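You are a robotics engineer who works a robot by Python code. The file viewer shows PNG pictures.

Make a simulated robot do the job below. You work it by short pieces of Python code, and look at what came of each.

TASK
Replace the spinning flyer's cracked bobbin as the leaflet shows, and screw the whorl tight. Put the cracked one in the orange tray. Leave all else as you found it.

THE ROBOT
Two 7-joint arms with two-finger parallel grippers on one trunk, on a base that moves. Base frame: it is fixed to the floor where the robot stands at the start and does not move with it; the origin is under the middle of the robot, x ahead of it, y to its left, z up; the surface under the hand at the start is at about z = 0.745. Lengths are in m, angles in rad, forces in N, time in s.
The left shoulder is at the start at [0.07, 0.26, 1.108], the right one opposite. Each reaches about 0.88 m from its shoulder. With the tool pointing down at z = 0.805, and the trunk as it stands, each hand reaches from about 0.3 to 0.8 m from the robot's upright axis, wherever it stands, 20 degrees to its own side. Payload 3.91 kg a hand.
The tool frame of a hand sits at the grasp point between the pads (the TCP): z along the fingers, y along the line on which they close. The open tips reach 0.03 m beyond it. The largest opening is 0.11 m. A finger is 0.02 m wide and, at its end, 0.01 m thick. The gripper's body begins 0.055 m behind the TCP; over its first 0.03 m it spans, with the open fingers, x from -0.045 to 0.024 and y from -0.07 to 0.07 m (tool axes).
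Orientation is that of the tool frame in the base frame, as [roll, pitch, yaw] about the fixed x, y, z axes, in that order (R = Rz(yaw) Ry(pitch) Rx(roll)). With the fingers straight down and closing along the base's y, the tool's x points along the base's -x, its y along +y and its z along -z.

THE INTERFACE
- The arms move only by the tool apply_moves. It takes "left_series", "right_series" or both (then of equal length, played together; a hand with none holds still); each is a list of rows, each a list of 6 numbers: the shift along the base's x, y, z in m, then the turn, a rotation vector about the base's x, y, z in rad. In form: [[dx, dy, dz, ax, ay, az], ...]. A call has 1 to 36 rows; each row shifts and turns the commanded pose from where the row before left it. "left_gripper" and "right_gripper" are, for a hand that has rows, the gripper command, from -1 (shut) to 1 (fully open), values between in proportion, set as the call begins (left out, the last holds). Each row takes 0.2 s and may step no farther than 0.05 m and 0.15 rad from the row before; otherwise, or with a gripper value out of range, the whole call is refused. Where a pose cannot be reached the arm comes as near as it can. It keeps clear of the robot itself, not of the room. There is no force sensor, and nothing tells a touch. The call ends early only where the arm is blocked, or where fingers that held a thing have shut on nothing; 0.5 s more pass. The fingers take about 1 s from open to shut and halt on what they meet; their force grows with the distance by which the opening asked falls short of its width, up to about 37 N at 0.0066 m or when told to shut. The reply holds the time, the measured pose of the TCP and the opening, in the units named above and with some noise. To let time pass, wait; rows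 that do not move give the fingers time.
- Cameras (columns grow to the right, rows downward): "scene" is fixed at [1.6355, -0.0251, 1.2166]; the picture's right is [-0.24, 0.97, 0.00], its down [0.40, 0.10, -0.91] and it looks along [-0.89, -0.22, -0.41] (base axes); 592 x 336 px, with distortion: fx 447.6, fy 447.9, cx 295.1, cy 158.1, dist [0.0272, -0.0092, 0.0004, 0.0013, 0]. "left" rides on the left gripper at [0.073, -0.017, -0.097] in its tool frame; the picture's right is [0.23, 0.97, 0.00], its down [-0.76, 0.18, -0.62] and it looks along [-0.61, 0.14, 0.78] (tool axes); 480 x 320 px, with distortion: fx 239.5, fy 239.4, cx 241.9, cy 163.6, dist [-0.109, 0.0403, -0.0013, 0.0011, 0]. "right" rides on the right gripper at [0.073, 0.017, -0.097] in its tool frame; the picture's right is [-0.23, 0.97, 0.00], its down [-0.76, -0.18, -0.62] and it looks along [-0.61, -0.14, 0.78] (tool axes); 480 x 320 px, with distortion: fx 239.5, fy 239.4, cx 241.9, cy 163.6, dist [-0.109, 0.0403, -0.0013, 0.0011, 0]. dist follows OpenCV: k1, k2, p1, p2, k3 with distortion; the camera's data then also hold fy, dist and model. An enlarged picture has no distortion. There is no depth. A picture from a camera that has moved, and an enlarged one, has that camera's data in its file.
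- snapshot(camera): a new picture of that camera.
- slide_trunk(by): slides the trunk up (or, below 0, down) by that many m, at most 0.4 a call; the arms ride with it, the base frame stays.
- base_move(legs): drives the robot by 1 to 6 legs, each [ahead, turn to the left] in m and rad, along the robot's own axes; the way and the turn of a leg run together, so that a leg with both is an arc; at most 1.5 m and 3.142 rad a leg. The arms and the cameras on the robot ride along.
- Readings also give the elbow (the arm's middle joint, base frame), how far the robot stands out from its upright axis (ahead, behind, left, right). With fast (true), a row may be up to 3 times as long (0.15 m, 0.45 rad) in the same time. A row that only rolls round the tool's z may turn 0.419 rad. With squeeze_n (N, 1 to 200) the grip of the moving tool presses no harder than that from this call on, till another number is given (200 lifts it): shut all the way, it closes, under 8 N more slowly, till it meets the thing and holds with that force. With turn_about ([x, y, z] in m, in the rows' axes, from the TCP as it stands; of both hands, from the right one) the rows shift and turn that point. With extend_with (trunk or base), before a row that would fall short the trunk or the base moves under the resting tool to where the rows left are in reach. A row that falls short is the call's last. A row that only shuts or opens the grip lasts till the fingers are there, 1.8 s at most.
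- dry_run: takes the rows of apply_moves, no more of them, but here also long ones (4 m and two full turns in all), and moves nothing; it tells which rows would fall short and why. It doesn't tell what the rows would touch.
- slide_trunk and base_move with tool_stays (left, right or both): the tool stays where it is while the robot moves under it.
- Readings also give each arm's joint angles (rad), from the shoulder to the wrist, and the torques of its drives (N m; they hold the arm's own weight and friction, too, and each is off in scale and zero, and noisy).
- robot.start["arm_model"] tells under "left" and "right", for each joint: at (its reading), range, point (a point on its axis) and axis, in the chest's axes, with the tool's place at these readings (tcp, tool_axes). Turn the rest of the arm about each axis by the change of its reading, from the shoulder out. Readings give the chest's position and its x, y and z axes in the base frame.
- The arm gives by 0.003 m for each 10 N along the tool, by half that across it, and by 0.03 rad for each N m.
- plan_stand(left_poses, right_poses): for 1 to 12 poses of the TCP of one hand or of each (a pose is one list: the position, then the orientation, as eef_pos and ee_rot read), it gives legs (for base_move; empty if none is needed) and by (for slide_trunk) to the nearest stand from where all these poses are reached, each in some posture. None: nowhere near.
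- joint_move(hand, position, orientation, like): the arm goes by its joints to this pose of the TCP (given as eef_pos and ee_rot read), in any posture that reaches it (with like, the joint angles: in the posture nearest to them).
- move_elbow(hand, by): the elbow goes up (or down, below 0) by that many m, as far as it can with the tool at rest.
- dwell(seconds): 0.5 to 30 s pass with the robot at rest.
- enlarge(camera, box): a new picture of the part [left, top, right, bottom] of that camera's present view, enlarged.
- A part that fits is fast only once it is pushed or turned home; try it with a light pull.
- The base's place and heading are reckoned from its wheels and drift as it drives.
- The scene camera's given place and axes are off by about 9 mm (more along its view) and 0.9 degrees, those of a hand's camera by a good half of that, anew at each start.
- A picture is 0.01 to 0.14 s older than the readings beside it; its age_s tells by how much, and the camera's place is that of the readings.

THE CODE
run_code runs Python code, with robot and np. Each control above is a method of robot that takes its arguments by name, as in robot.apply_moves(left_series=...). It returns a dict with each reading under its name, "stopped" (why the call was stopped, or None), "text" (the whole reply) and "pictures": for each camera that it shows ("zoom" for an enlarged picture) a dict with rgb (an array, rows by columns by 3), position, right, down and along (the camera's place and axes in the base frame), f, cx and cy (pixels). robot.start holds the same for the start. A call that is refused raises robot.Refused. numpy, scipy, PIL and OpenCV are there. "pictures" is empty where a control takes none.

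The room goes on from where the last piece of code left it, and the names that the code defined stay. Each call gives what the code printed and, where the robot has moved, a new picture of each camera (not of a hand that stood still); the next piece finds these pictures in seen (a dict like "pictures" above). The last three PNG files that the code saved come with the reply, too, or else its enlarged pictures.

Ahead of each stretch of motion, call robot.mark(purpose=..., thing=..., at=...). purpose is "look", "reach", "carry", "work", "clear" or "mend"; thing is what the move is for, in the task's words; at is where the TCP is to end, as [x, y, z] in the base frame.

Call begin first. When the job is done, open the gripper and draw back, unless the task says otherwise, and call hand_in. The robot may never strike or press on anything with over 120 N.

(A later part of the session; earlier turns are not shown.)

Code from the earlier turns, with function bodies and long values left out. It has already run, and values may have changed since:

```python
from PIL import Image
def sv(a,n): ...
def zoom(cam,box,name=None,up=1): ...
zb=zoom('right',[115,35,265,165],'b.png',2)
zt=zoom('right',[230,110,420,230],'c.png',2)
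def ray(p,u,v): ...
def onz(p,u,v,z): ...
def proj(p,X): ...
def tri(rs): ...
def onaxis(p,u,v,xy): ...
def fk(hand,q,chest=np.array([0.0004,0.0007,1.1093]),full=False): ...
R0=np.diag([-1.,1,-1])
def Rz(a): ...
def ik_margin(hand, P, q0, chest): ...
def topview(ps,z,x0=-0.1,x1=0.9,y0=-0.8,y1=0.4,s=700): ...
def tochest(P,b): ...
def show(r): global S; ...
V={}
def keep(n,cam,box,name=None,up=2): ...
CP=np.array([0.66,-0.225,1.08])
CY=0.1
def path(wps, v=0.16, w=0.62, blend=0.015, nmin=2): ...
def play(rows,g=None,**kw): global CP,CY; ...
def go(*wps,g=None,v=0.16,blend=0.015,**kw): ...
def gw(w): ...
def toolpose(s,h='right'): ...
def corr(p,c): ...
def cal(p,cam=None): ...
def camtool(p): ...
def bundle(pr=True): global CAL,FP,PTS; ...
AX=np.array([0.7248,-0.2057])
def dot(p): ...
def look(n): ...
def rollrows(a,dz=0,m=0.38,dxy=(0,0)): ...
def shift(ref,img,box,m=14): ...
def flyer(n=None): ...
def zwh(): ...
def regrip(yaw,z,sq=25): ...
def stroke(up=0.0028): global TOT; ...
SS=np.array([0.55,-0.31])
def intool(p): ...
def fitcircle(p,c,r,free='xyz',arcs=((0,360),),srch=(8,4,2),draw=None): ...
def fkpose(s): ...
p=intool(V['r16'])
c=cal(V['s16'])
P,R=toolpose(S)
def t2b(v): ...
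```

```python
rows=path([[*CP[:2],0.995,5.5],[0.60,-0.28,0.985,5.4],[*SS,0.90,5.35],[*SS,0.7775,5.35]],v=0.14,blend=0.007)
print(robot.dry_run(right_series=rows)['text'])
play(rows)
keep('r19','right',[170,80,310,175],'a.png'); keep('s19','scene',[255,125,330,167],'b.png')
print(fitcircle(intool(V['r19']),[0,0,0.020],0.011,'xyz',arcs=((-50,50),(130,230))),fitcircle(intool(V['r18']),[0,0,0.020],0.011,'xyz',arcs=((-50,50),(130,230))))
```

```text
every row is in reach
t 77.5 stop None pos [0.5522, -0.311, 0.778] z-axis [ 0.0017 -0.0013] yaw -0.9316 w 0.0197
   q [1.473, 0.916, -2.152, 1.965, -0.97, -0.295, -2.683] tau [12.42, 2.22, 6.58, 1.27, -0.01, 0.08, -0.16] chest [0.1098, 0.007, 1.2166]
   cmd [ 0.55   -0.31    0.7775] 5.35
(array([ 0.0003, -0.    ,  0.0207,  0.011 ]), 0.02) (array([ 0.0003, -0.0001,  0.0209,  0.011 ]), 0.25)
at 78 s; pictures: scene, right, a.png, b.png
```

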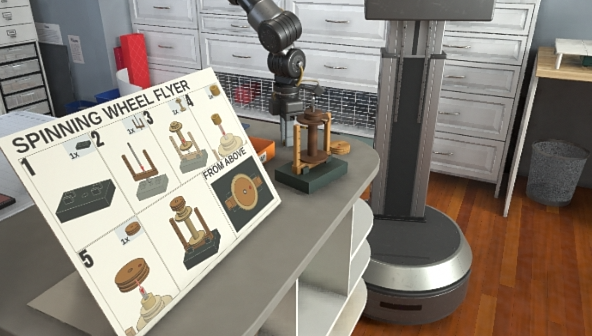

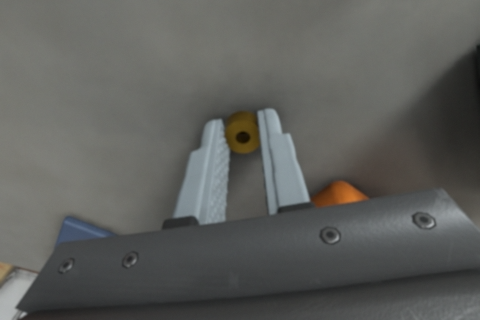

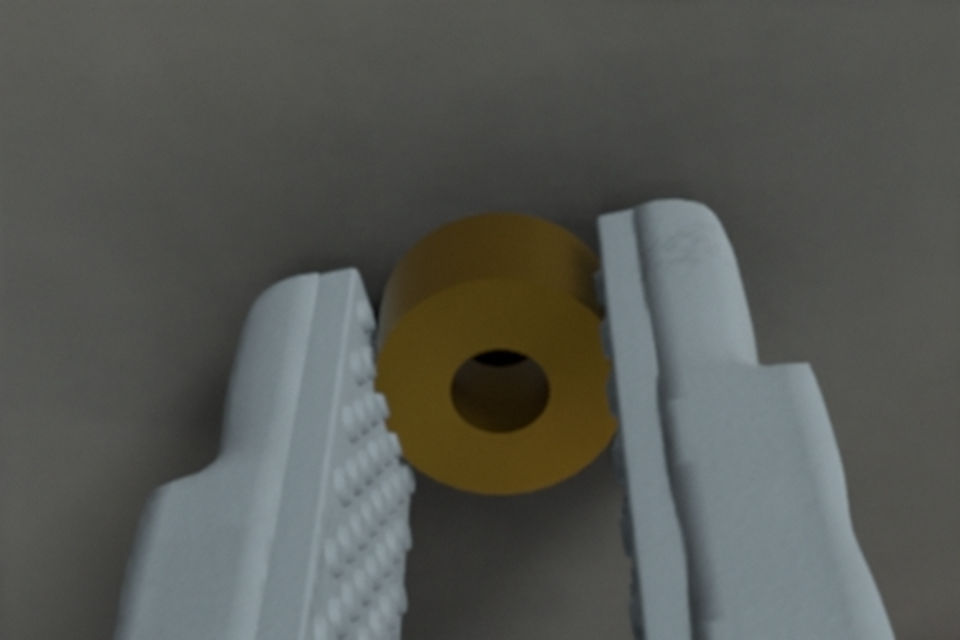

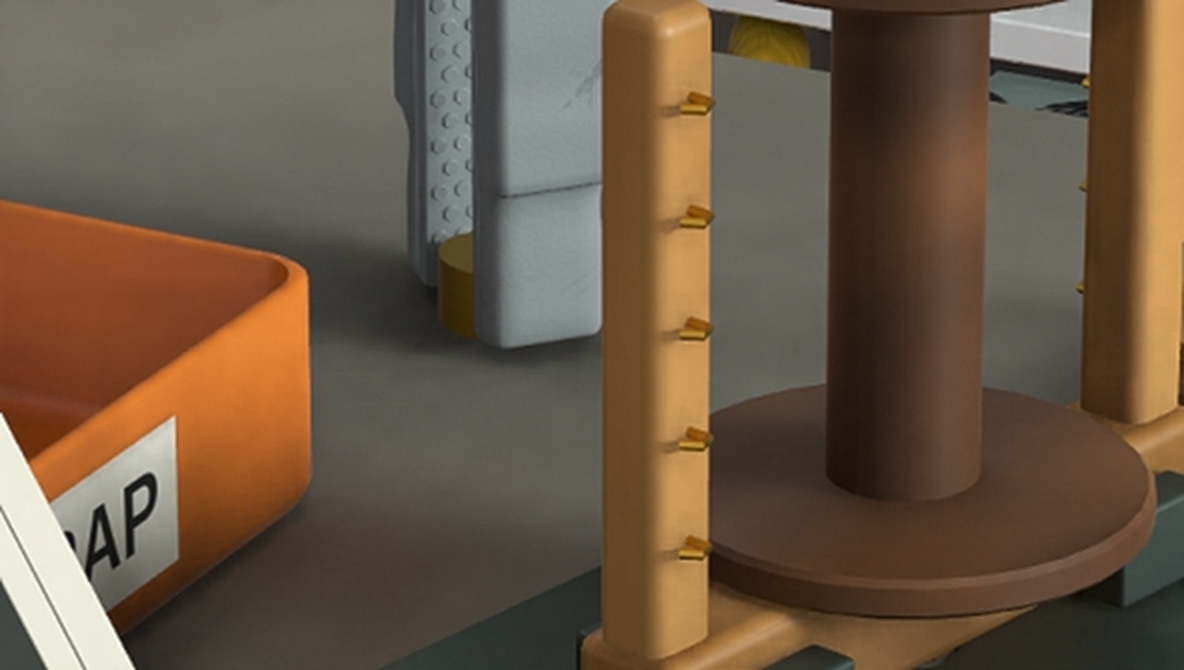

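```python
robot.mark(purpose="clear",thing="spacer",at=[*SS,0.90])
play([[0]*6],g=gw(0.056))
keep('r20','right',[170,80,310,175]); x,e=fitcircle(intool(V['r20']),[0,0,0.021],0.011,'xyz'); print(x,e)
SPOS=CP+t2b(x[:3]); print('spacer top at',SPOS)
robot.mark(purpose="reach",thing="cracked bobbin",at=[*AX,0.9192])
AC=np.array([0.7241,-0.2063])
go([*SS,0.90,5.35],[0.60,-0.28,0.985,5.4],[*AC,0.99,5.5],[*AC,0.9192,5.5],v=0.15,blend=0.01)
look('21')
print('pulley',fitcircle(intool(V['r21']),[0,0,0.0175],0.020,arcs=((-130,130),),draw='b.png'))
```

```text
t 78.3 stop None pos [0.5521, -0.3106, 0.7761] z-axis [ 0.0017 -0.0013] yaw -0.9316 w 0.0559
   q [1.47, 0.916, -2.152, 1.963, -0.967, -0.297, -2.684] tau [13.99, 2.01, 7.07, 1.1, -0.07, -0.01, -0.06] chest [0.1099, 0.0071, 1.2165]
   cmd [ 0.55   -0.31    0.7775] 5.35
[ 0.0004 -0.      0.0193  0.011 ] 0.02
spacer top at [ 0.5497 -0.3097  0.7582]
t 82.2 stop None pos [0.7257, -0.2065, 0.9189] z-axis [-0.0046 -0.0019] yaw -0.7786 w 0.0559
   q [1.778, 0.504, -2.128, 1.475, -1.136, 0.227, -2.841] tau [19.68, 0.13, 7.63, -2.08, -0.05, -0.1, -0.16] chest [0.1107, 0.007, 1.2181]
   cmd [ 0.7241 -0.2063  0.9192] 5.5
dot None
pulley (array([ 0.0003, -0.0004,  0.0169,  0.02  ]), 0.2)
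at 82 s; pictures: scene, right, a.png, b.png
```

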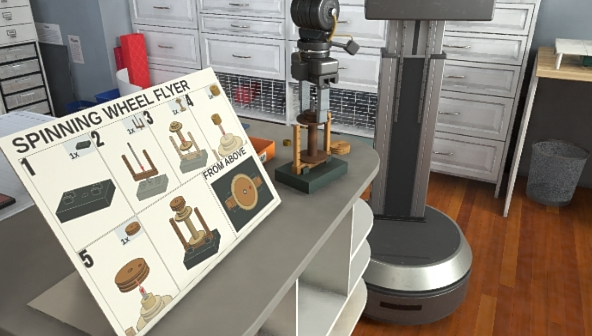

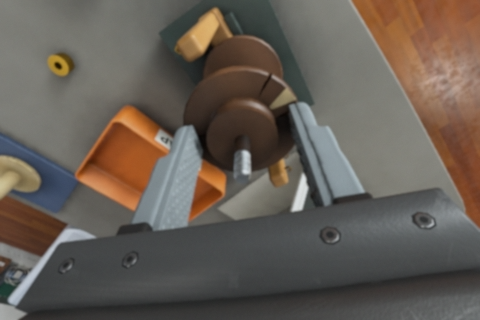

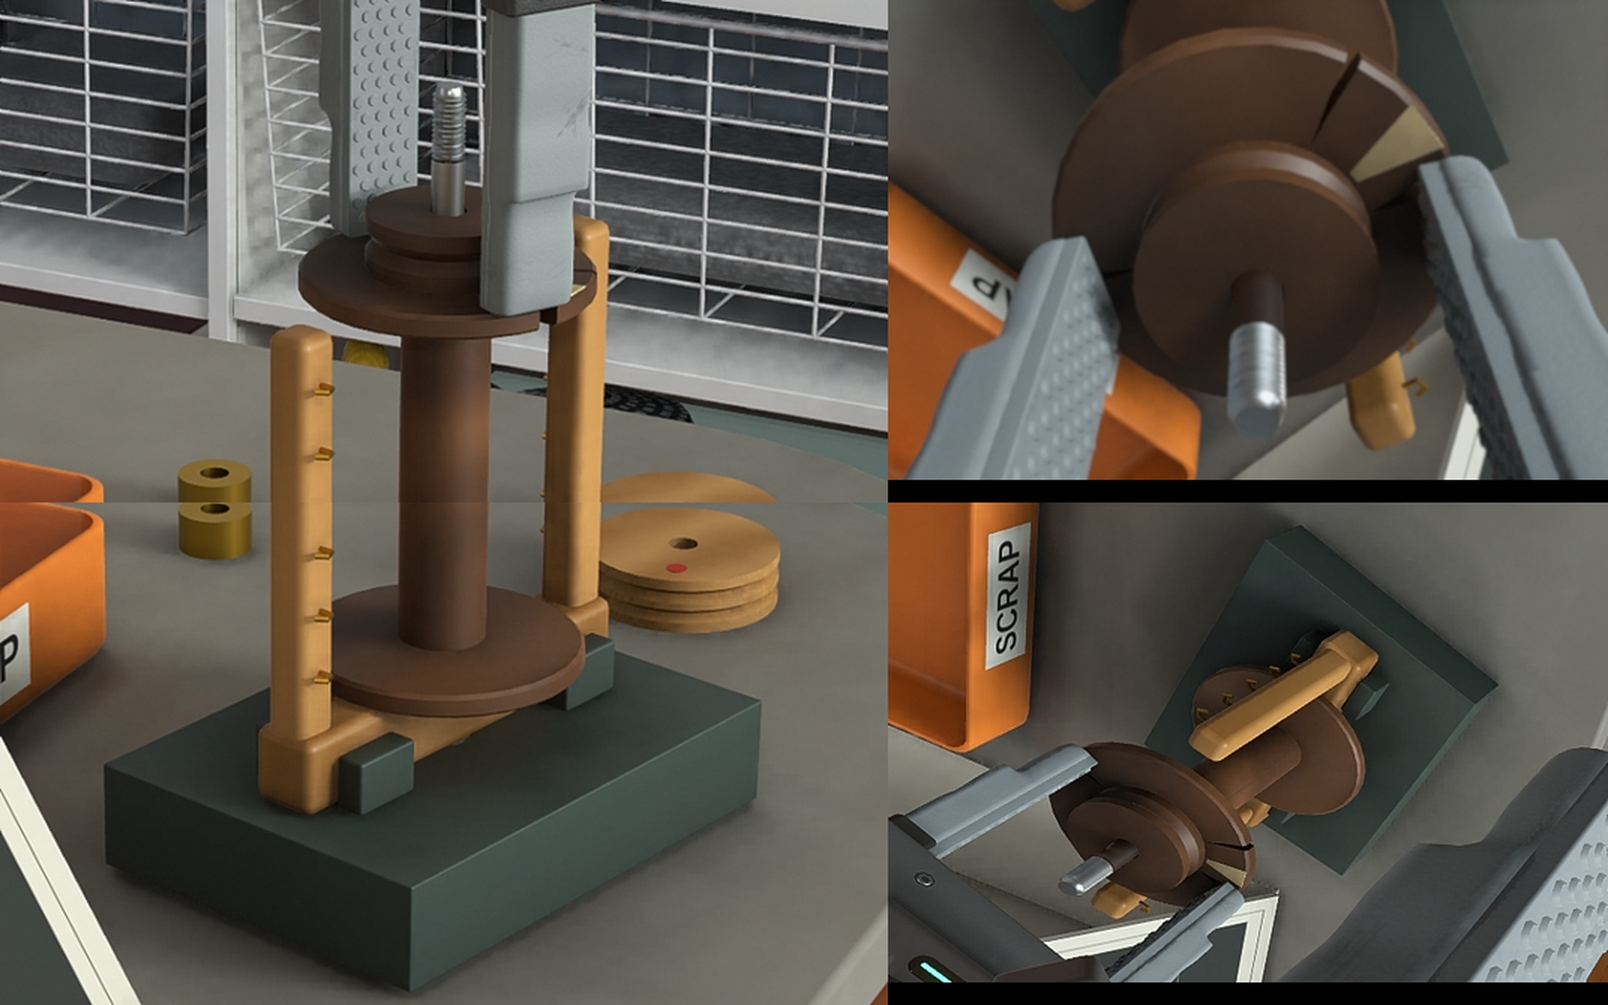

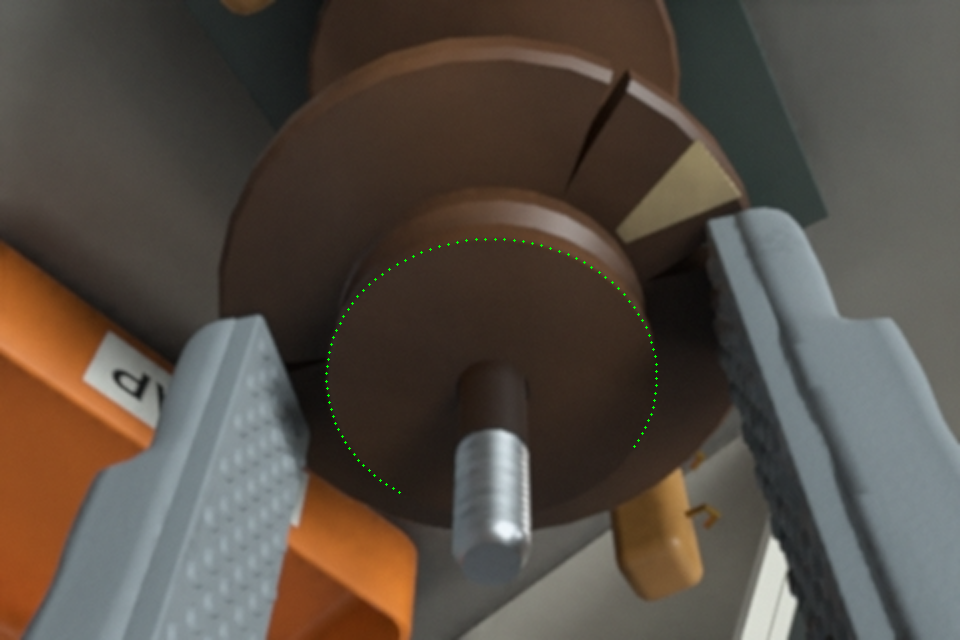

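```python
play([[0]*6],g=-1,squeeze_n=18)
if S['right_grip_width']>0.041: play([[0]*6],g=-1,squeeze_n=18)
TS=np.array([0.68,-0.394])
robot.mark(purpose="carry",thing="cracked bobbin",at=[*TS,0.872])
if 0.035<S['right_grip_width']<0.041:
    go([*AC,0.95,5.5],v=0.05)
    if flyer()<1.5:
        go([*AC,1.005,5.5],v=0.06)
        if flyer()<1.5:
            go([*AC,1.063,5.5],v=0.06)
look('22'); flyer('22')
keep('s22t','scene',[255,40,370,110],'b.png')
```

```text
t 83.8 stop None pos [0.7262, -0.2068, 0.9191] z-axis [-0.0054  0.0003] yaw -0.7786 w 0.0365
   q [1.78, 0.504, -2.128, 1.475, -1.136, 0.227, -2.843] tau [19.85, -0.45, 7.91, -1.98, 0.02, 0.13, -0.15] chest [0.1109, 0.0071, 1.218]
   cmd [ 0.7241 -0.2063  0.9192] 5.5
t 85.1 stop None pos [0.7253, -0.2055, 0.9495] z-axis [-0.0054  0.0003] yaw -0.7786 w 0.0365
   q [1.838, 0.515, -2.112, 1.497, -1.18, 0.264, -2.84] tau [20.44, -0.78, 8.12, -2.23, -0.16, 0.11, -0.12] chest [0.111, 0.007, 1.218]
   cmd [ 0.7241 -0.2063  0.95  ] 5.5
flyer side/up mm 0.17 -0.0 0.97 stand px (0.0, 0.0, 0.99) (0.0, 0.0, 0.99)
t 87.0 stop None pos [0.7246, -0.207, 1.0079] z-axis [-0.004   0.0031] yaw -0.7826 w 0.0365
   q [1.977, 0.503, -2.164, 1.524, -1.199, 0.375, -2.826] tau [20.2, -1.28, 8.12, -3.17, -0.15, 0.03, -0.15] chest [0.111, 0.0074, 1.2173]
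   cmd [ 0.7241 -0.2063  1.005 ] 5.5
flyer side/up mm -0.61 0.36 0.98 stand px (0.0, 0.0, 0.99) (0.0, 0.0, 0.99)
t 89.0 stop None pos [0.7262, -0.2057, 1.0662] z-axis [-0.0025  0.0003] yaw -0.7796 w 0.0365
   q [2.11, 0.471, -2.218, 1.517, -1.216, 0.497, -2.833] tau [19.54, -1.64, 8.16, -3.35, -0.13, 0.04, -0.05] chest [0.1108, 0.0075, 1.2176]
   cmd [ 0.7241 -0.2063  1.063 ] 5.5
dot None
flyer side/up mm 0.17 -0.0 0.98 stand px (0.0, 0.0, 0.98) (0.0, 0.0, 0.99)
at 89 s; pictures: scene, right, a.png, b.png
```

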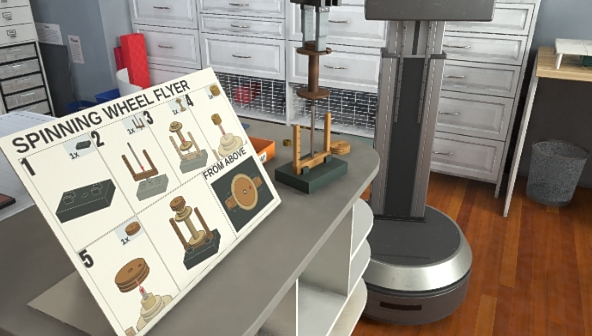

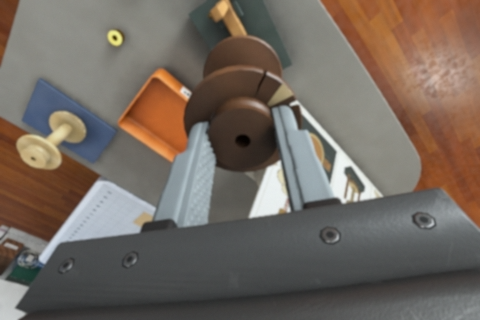

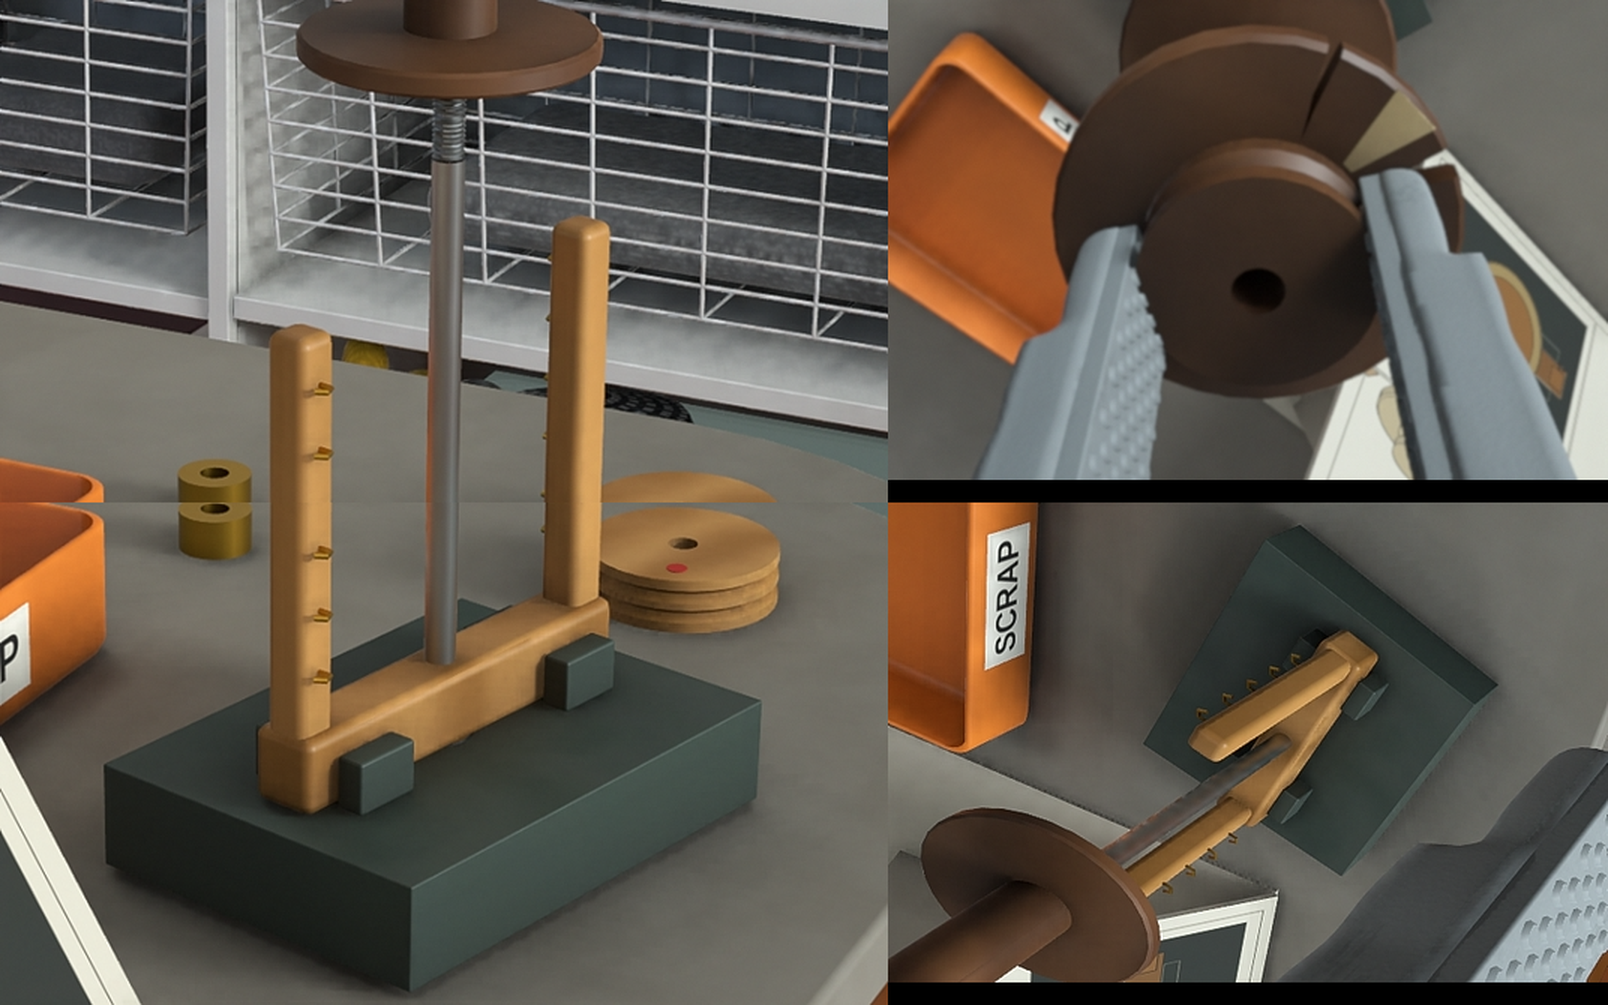

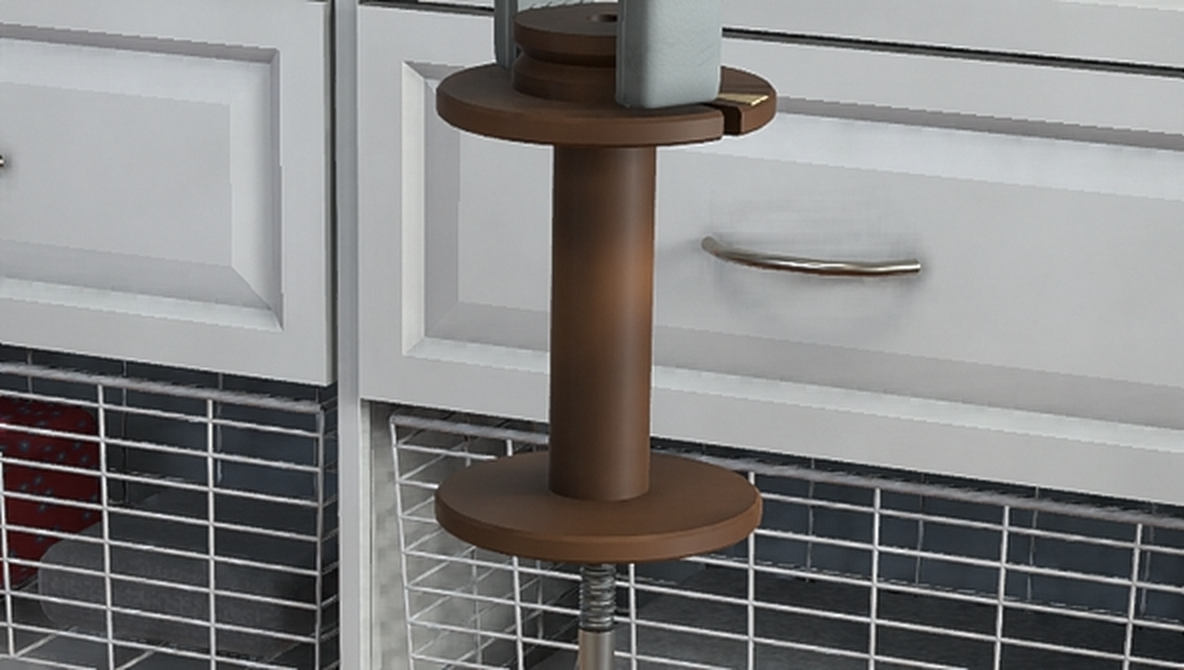

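```python
keep('r22n','right',[5,100,105,180],'a.png')
keep('l22t','left',[0,85,85,165])
keep('r22w','right',[140,25,340,180])
zb['cam']='right'; zt['cam']='right'
# tray floor corners from two views
for a,b in [((70,445),(293,682)),((70,95),(165,140))]:
    print(tri([ray(cal(V['r1']),a[0]/2,a[1]/2),ray(cal(V['r2b']),b[0]/3,b[1]/3)]))
print(tri([ray(cal(V['r8c']),760/2,343/2),ray(cal(V['r9c']),457/2,260/2),ray(cal(V['r16c']),412/2,233/2),ray(cal(V['r2b']),160/3,135/3)]))
print('rim',[tri([ray(cal(V['r1']),a[0]/2,a[1]/2),ray(cal(V['r2b']),b[0]/3,b[1]/3)])[0] for a,b in [((48,85),(85,122)),((56,488),(248,738)),((332,514),(660,770)),((388,130),(615,178))]])
print(onz(cal(zb),374/2,493/2,0.856))
```

```text
(array([ 0.7615, -0.4757,  0.7517]), [np.float64(0.0009118503264149914), np.float64(0.0009118503264150176)])
(array([ 0.6143, -0.4401,  0.7523]), [np.float64(0.0019148139928295712), np.float64(0.0019148139928293157)])
(array([ 0.6114, -0.4364,  0.7588]), [np.float64(0.0004493537764055983), np.float64(0.0014622836726756604), np.float64(0.002269417531072615), np.float64(0.0005096527367210736)])
rim [array([ 0.6058, -0.4418,  0.7805]), array([ 0.764 , -0.4773,  0.7859]), array([ 0.7911, -0.355 ,  0.786 ]), array([ 0.6335, -0.3206,  0.7808])]
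[ 0.5114 -0.5313  0.856 ]
at 89 s; pictures: a.png
```

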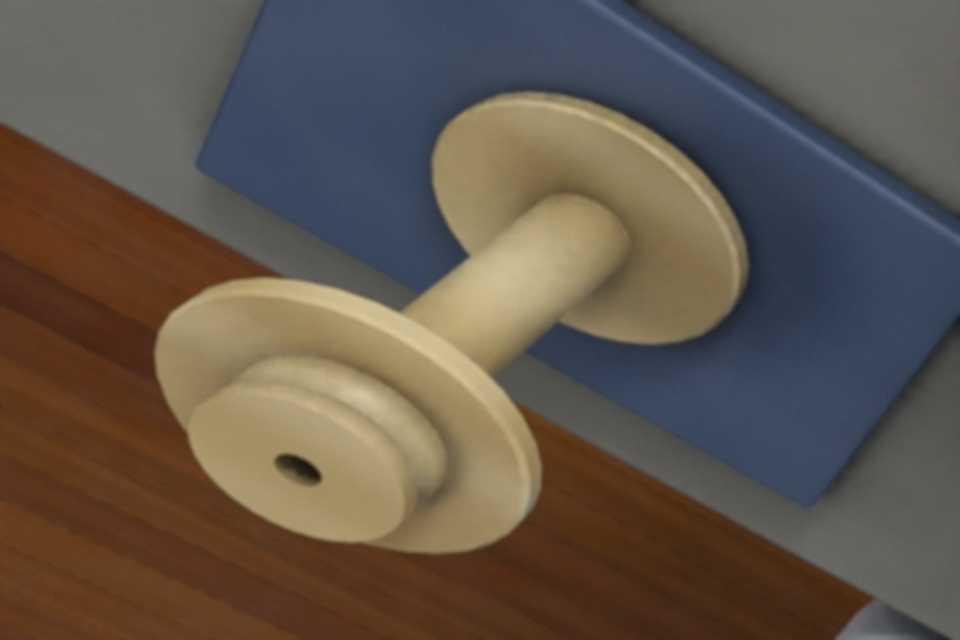

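```python
NB,e=tri([ray(cal(zb),374/2,493/2),ray(cal(V['r22n']),298/2,469/2)]); print('new bobbin hole',NB,e)
print(onz(cal(V['r22n']),298/2,469/2,0.856))
rows=path([[*AC,1.085,5.5],[0.685,-0.34,1.06,5.1],[*TS,0.97,4.95],[*TS,0.8718,4.95]],v=0.14,blend=0.01)
t=robot.dry_run(right_series=rows)['text']; print(t)
if 'every' in t:
    play(rows)
    keep('l23','left',[0,10,90,130],'a.png'); keep('s23','scene',[215,80,330,175],'b.png'); keep('r23','right',[140,25,340,180])
    print('pulley',fitcircle(intool(V['r23']),[0,0,0.0175],0.020,arcs=((-50,50),(130,230))))
```

```text
new bobbin hole [ 0.509  -0.529   0.8609] [np.float64(0.0002443317842954373), np.float64(0.000244331784295297)]
[ 0.5061 -0.5358  0.856 ]
every row is in reach
t 92.7 stop None pos [0.6821, -0.3948, 0.8733] z-axis [-0.0013 -0.0055] yaw -1.3316 w 0.0365
   q [1.745, 0.906, -2.208, 1.532, -1.08, 0.124, -2.635] tau [16.48, -0.85, 8.14, -1.07, 0.0, -0.04, -0.1] chest [0.1094, 0.0079, 1.2202]
   cmd [ 0.68   -0.394   0.8718] 4.95
pulley (array([0.004 , 0.0007, 0.0091, 0.02  ]), 0.7)
at 93 s; pictures: scene, right, a.png, b.png
```

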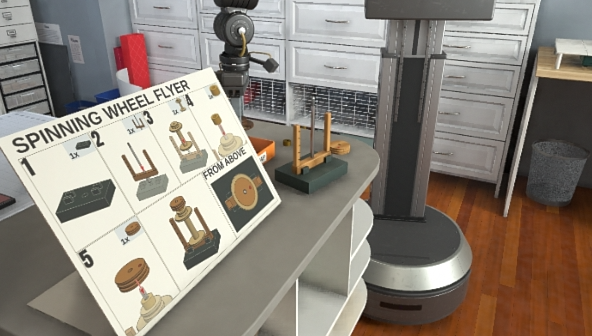

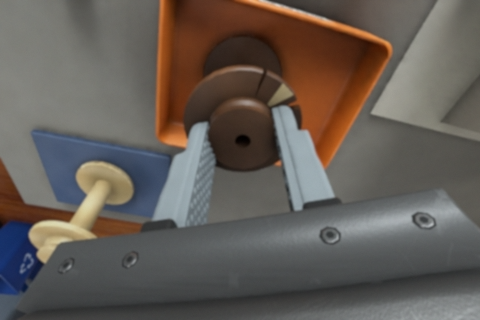

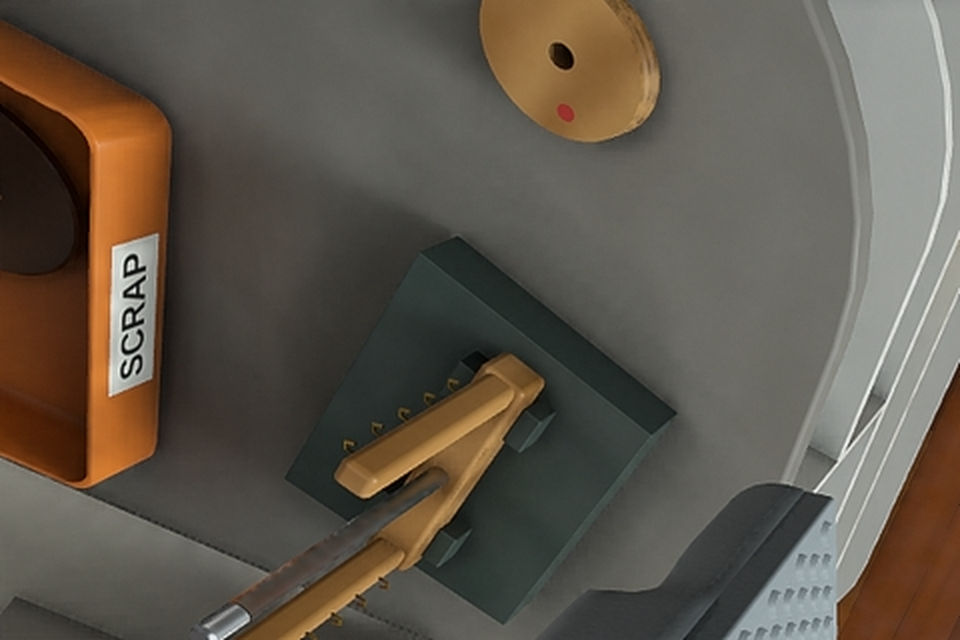

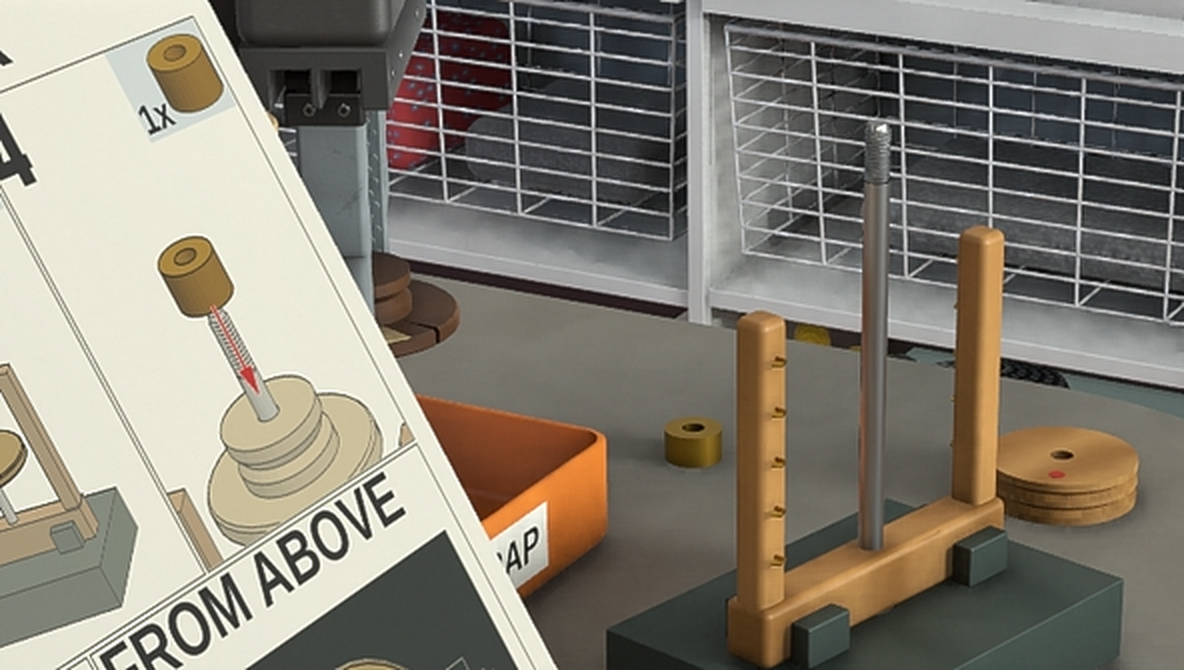

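```python
robot.mark(purpose="clear",thing="cracked bobbin",at=[*TS,0.925])
play([[0]*6],g=gw(0.062))
keep('r24','right',[140,25,340,180]); print(shift(V['r23']['rgb'],V['r24']['rgb'],(225,215,265,255)))
robot.mark(purpose="reach",thing="new bobbin",at=[0.509,-0.529,0.876])
rows=path([[*TS,0.93,4.95],[0.509,-0.529,0.935,4.75],[0.509,-0.529,0.90,4.75]],v=0.14,blend=0.008)
t=robot.dry_run(right_series=rows)['text']; print(t)
if 'every' in t:
    play(rows)
    keep('r25','right',[140,25,340,180]); p=intool(V['r25'])
    Image.fromarray(p['rgb']).resize((960,640),Image.LANCZOS).save('a.png')
```

```text
t 93.5 stop None pos [0.6823, -0.3949, 0.8732] z-axis [-0.0004 -0.0052] yaw -1.3316 w 0.0626
   q [1.745, 0.906, -2.206, 1.532, -1.08, 0.124, -2.635] tau [15.85, -2.11, 7.91, -1.51, -0.11, 0.06, -0.08] chest [0.1097, 0.0078, 1.2199]
   cmd [ 0.68   -0.394   0.8718] 4.95
(-1.0, 0.25, 1.0)
every row is in reach
t 96.9 stop None pos [0.5087, -0.5302, 0.9002] z-axis [-0.0018  0.0039] yaw -1.5296 w 0.0626
   q [1.976, 1.541, -2.187, 1.901, -1.368, -0.052, -2.71] tau [6.73, -6.47, 9.13, -0.04, -0.12, -0.06, -0.12] chest [0.1096, 0.0077, 1.2199]
   cmd [ 0.509 -0.529  0.9  ] 4.75
at 97 s; pictures: scene, right, a.png
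```

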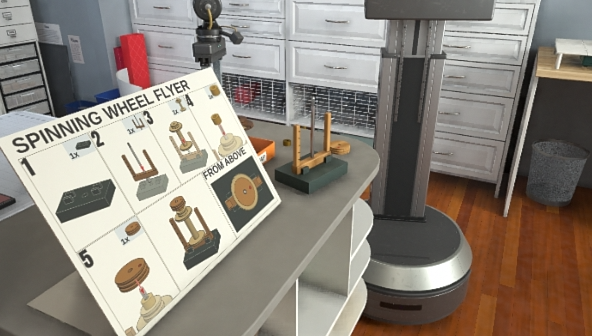

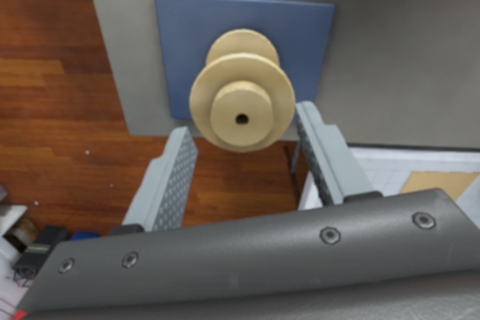

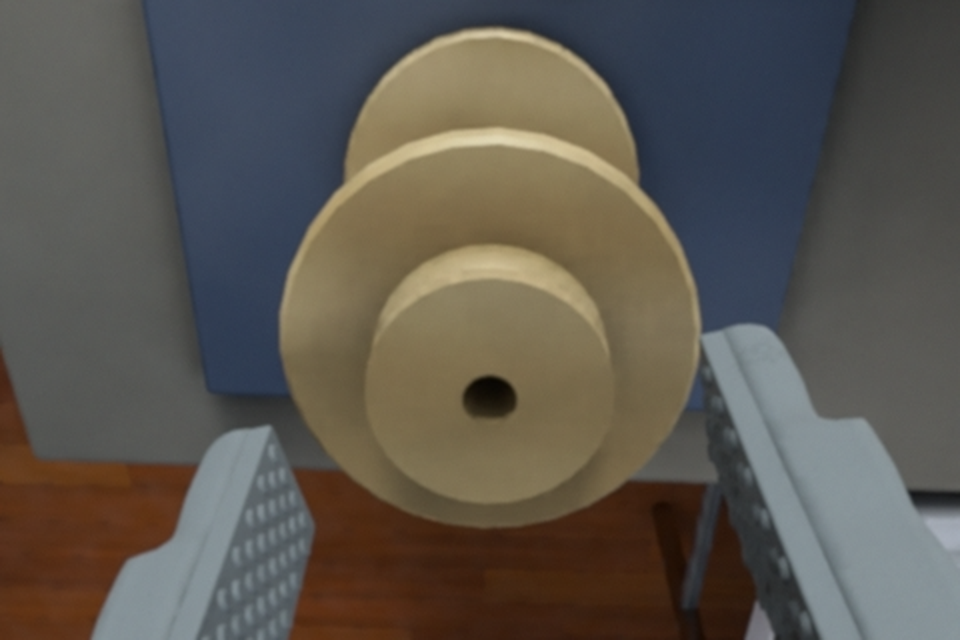

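```python
c0=onz(p,489/2,397/2,0.042); print(c0)
x,e=fitcircle(p,c0,0.020,srch=(5,3,2),draw='a.png'); print(x,e, fitcircle(p,x[:3],0.0043,'xyr',srch=(3,2)))
P,R=toolpose(S); P2,R2=camtool(V['r25']); P3,R3=fkpose(S); print(P+R@x[:3],P2+R2@x[:3],P3+R3@x[:3],CP+t2b(x[:3]))
print(R[:,2],R2[:,2],R3[:,2])
```

```text
[ 0.0007 -0.0004  0.042 ]
[ 0.0011 -0.0003  0.0404  0.02  ] 0.02 (array([ 0.0012, -0.0003,  0.0404,  0.0042]), 0.23)
[ 0.5082 -0.529   0.8598] [ 0.5085 -0.528   0.8609] [ 0.5086 -0.5277  0.8615] [ 0.5086 -0.5279  0.8596]
[-0.0018  0.0039 -1.    ] [-0.0039  0.0031 -1.    ] [-0.003   0.0039 -1.    ]
at 97 s; pictures: a.png
```

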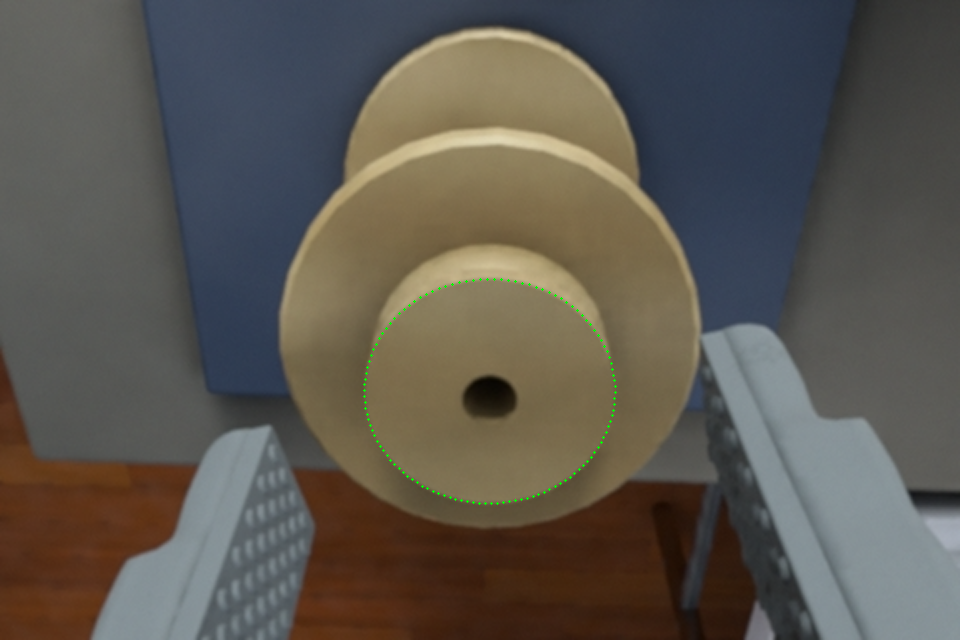

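```python
go([0.5086,-0.5283,0.8765,4.75],v=0.07,g=gw(0.052))
keep('r26','right',[140,25,340,180]); x,e=fitcircle(intool(V['r26']),[0.0003,0,0.017],0.020,srch=(8,4,2),draw='a.png'); print(x,e)
if abs(x[0])<0.002 and abs(x[1])<0.002 and 0.0155<x[2]<0.019:
    play([[0]*6],g=-1,squeeze_n=18)
    keep('r27','right',[140,25,340,180]); print(fitcircle(intool(V['r27']),x[:3],0.020,arcs=((-50,50),(130,230)),srch=(5,3,2),draw='b.png'))
```

```text
t 97.9 stop None pos [0.5095, -0.532, 0.8772] z-axis [0.0005 0.003 ] yaw -1.5306 w 0.0526
   q [1.909, 1.531, -2.218, 1.883, -1.269, -0.079, -2.726] tau [6.54, -5.58, 8.4, -0.29, -0.11, -0.05, -0.06] chest [0.1097, 0.0079, 1.22]
   cmd [ 0.5086 -0.5283  0.8765] 4.75
[0.0012 0.0001 0.0166 0.02  ] 0.01
t 99.3 stop None pos [0.5098, -0.5319, 0.8771] z-axis [ 0.0017 -0.0019] yaw -1.5266 w 0.0379
   q [1.906, 1.525, -2.218, 1.883, -1.269, -0.082, -2.721] tau [6.28, -4.97, 8.13, -0.12, 0.0, 0.14, -0.14] chest [0.1094, 0.008, 1.22]
   cmd [ 0.5086 -0.5283  0.8765] 4.75
(array([ 0.0011, -0.0001,  0.0167,  0.02  ]), 0.03)
at 99 s; pictures: scene, right, a.png, b.png
```

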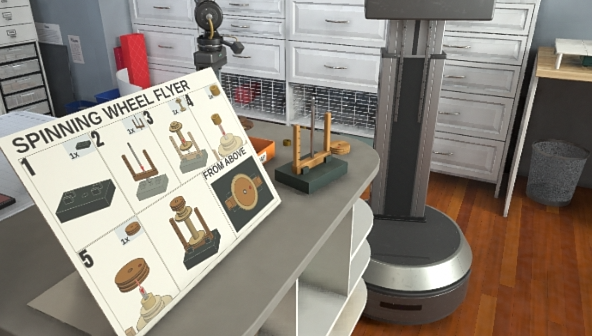

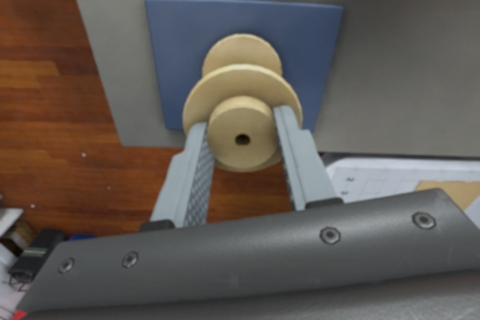

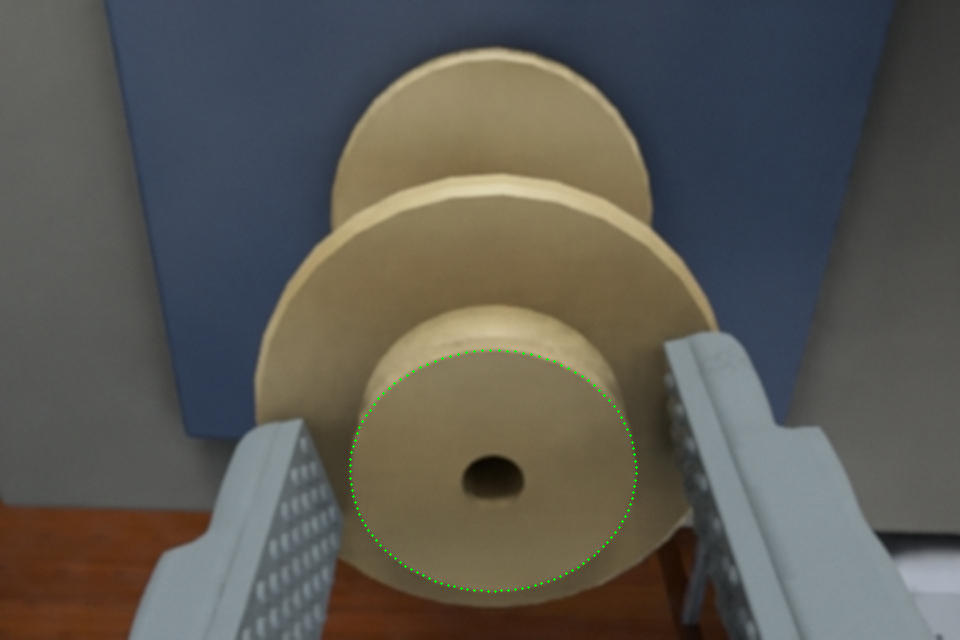

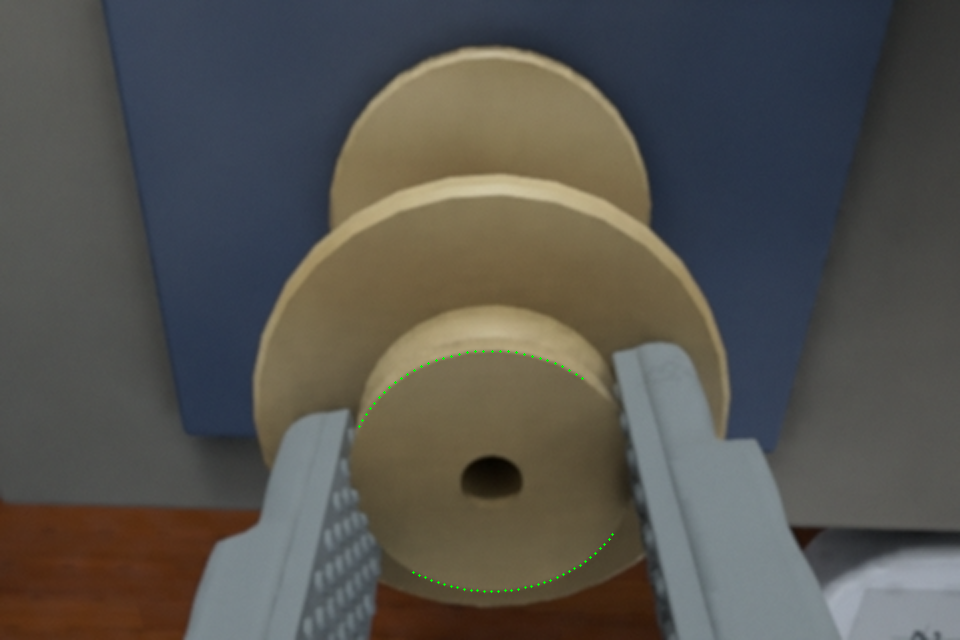

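```python
keep('s27','scene',[275,88,350,144]); keep('s27b','scene',[275,140,350,196]); keep('l27','left',[0,50,135,150]); keep('l27t','left',[0,85,85,165],'c.png')
robot.mark(purpose="carry",thing="new bobbin",at=[0.7245,-0.2068,0.919])
rows=path([[0.5086,-0.5283,0.94,4.75],[0.59,-0.36,1.07,5.1],[0.7245,-0.2068,1.085,5.5],[0.7245,-0.2068,1.062,5.5]],v=0.14,blend=0.01)
t=robot.dry_run(right_series=rows)['text']; print(t)
if 'every' in t:
    play(rows); look('28'); flyer('28'); keep('l28t','left',[0,85,85,165],'b.png'); keep('s28t','scene',[255,40,370,110]); keep('r28w','right',[140,25,340,180]); keep('s28m','scene',[275,70,350,126])
```

```text
right hand would fall short: row 3 (row 3: joint 5 at its end (1 is at the shoulder); short by 0.007 m and 0.0 rad; another posture of the arm reaches the last pose; with extend_with the robot looks for a place from which the rows are in reach)
at 99 s; pictures: scene, c.png
```

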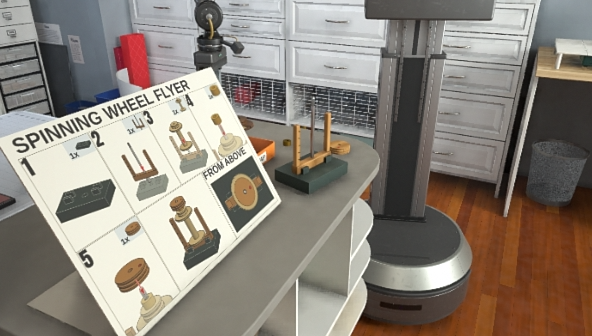

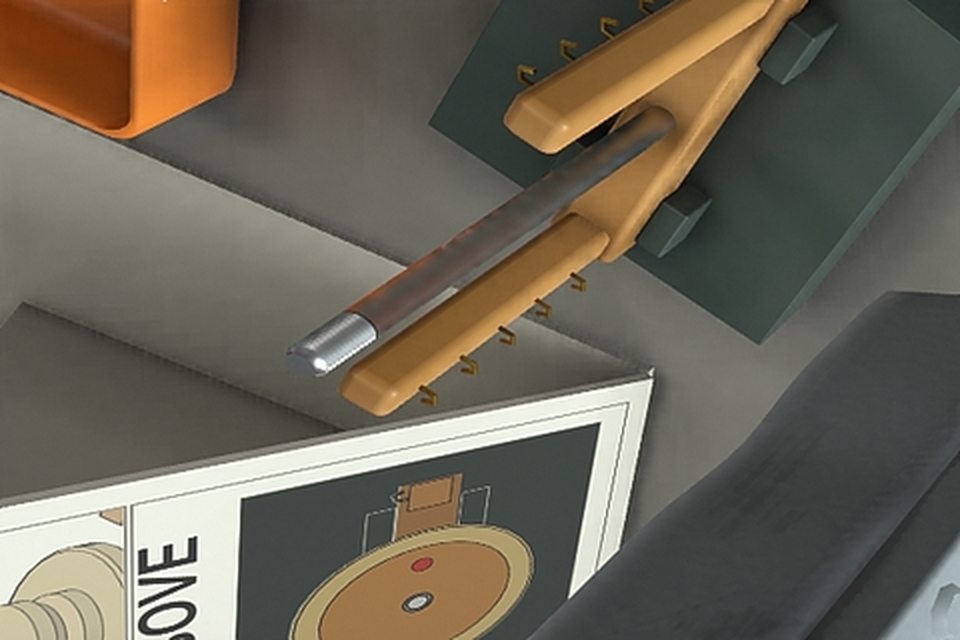

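```python
rows=path([[0.5086,-0.5283,0.903,4.75],[0.53,-0.41,0.955,4.95],[0.61,-0.28,1.075,5.25],[0.7245,-0.2068,1.085,5.5],[0.7245,-0.2068,1.062,5.5]],v=0.14,blend=0.008)
t=robot.dry_run(right_series=rows)['text']; print(t)
if 'every' in t:
    play(rows); look('28'); flyer('28'); keep('l28t','left',[0,85,85,165],'b.png'); keep('s28t','scene',[255,40,370,110]); keep('r28w','right',[140,25,340,180]); keep('s28m','scene',[275,70,350,126])
```

```text
every row is in reach
t 104.0 stop None pos [0.7257, -0.2087, 1.0628] z-axis [-0.001   0.0018] yaw -0.7856 w 0.0378
   q [2.1, 0.482, -2.21, 1.515, -1.218, 0.487, -2.834] tau [20.17, -1.35, 7.96, -3.22, -0.08, -0.01, -0.06] chest [0.1099, 0.0079, 1.2174]
   cmd [ 0.7245 -0.2068  1.062 ] 5.5
dot None
flyer side/up mm 0.17 -0.0 0.98 stand px (0.0, 0.0, 0.98) (0.0, 0.0, 0.99)
at 104 s; pictures: scene, right, a.png, b.png
```

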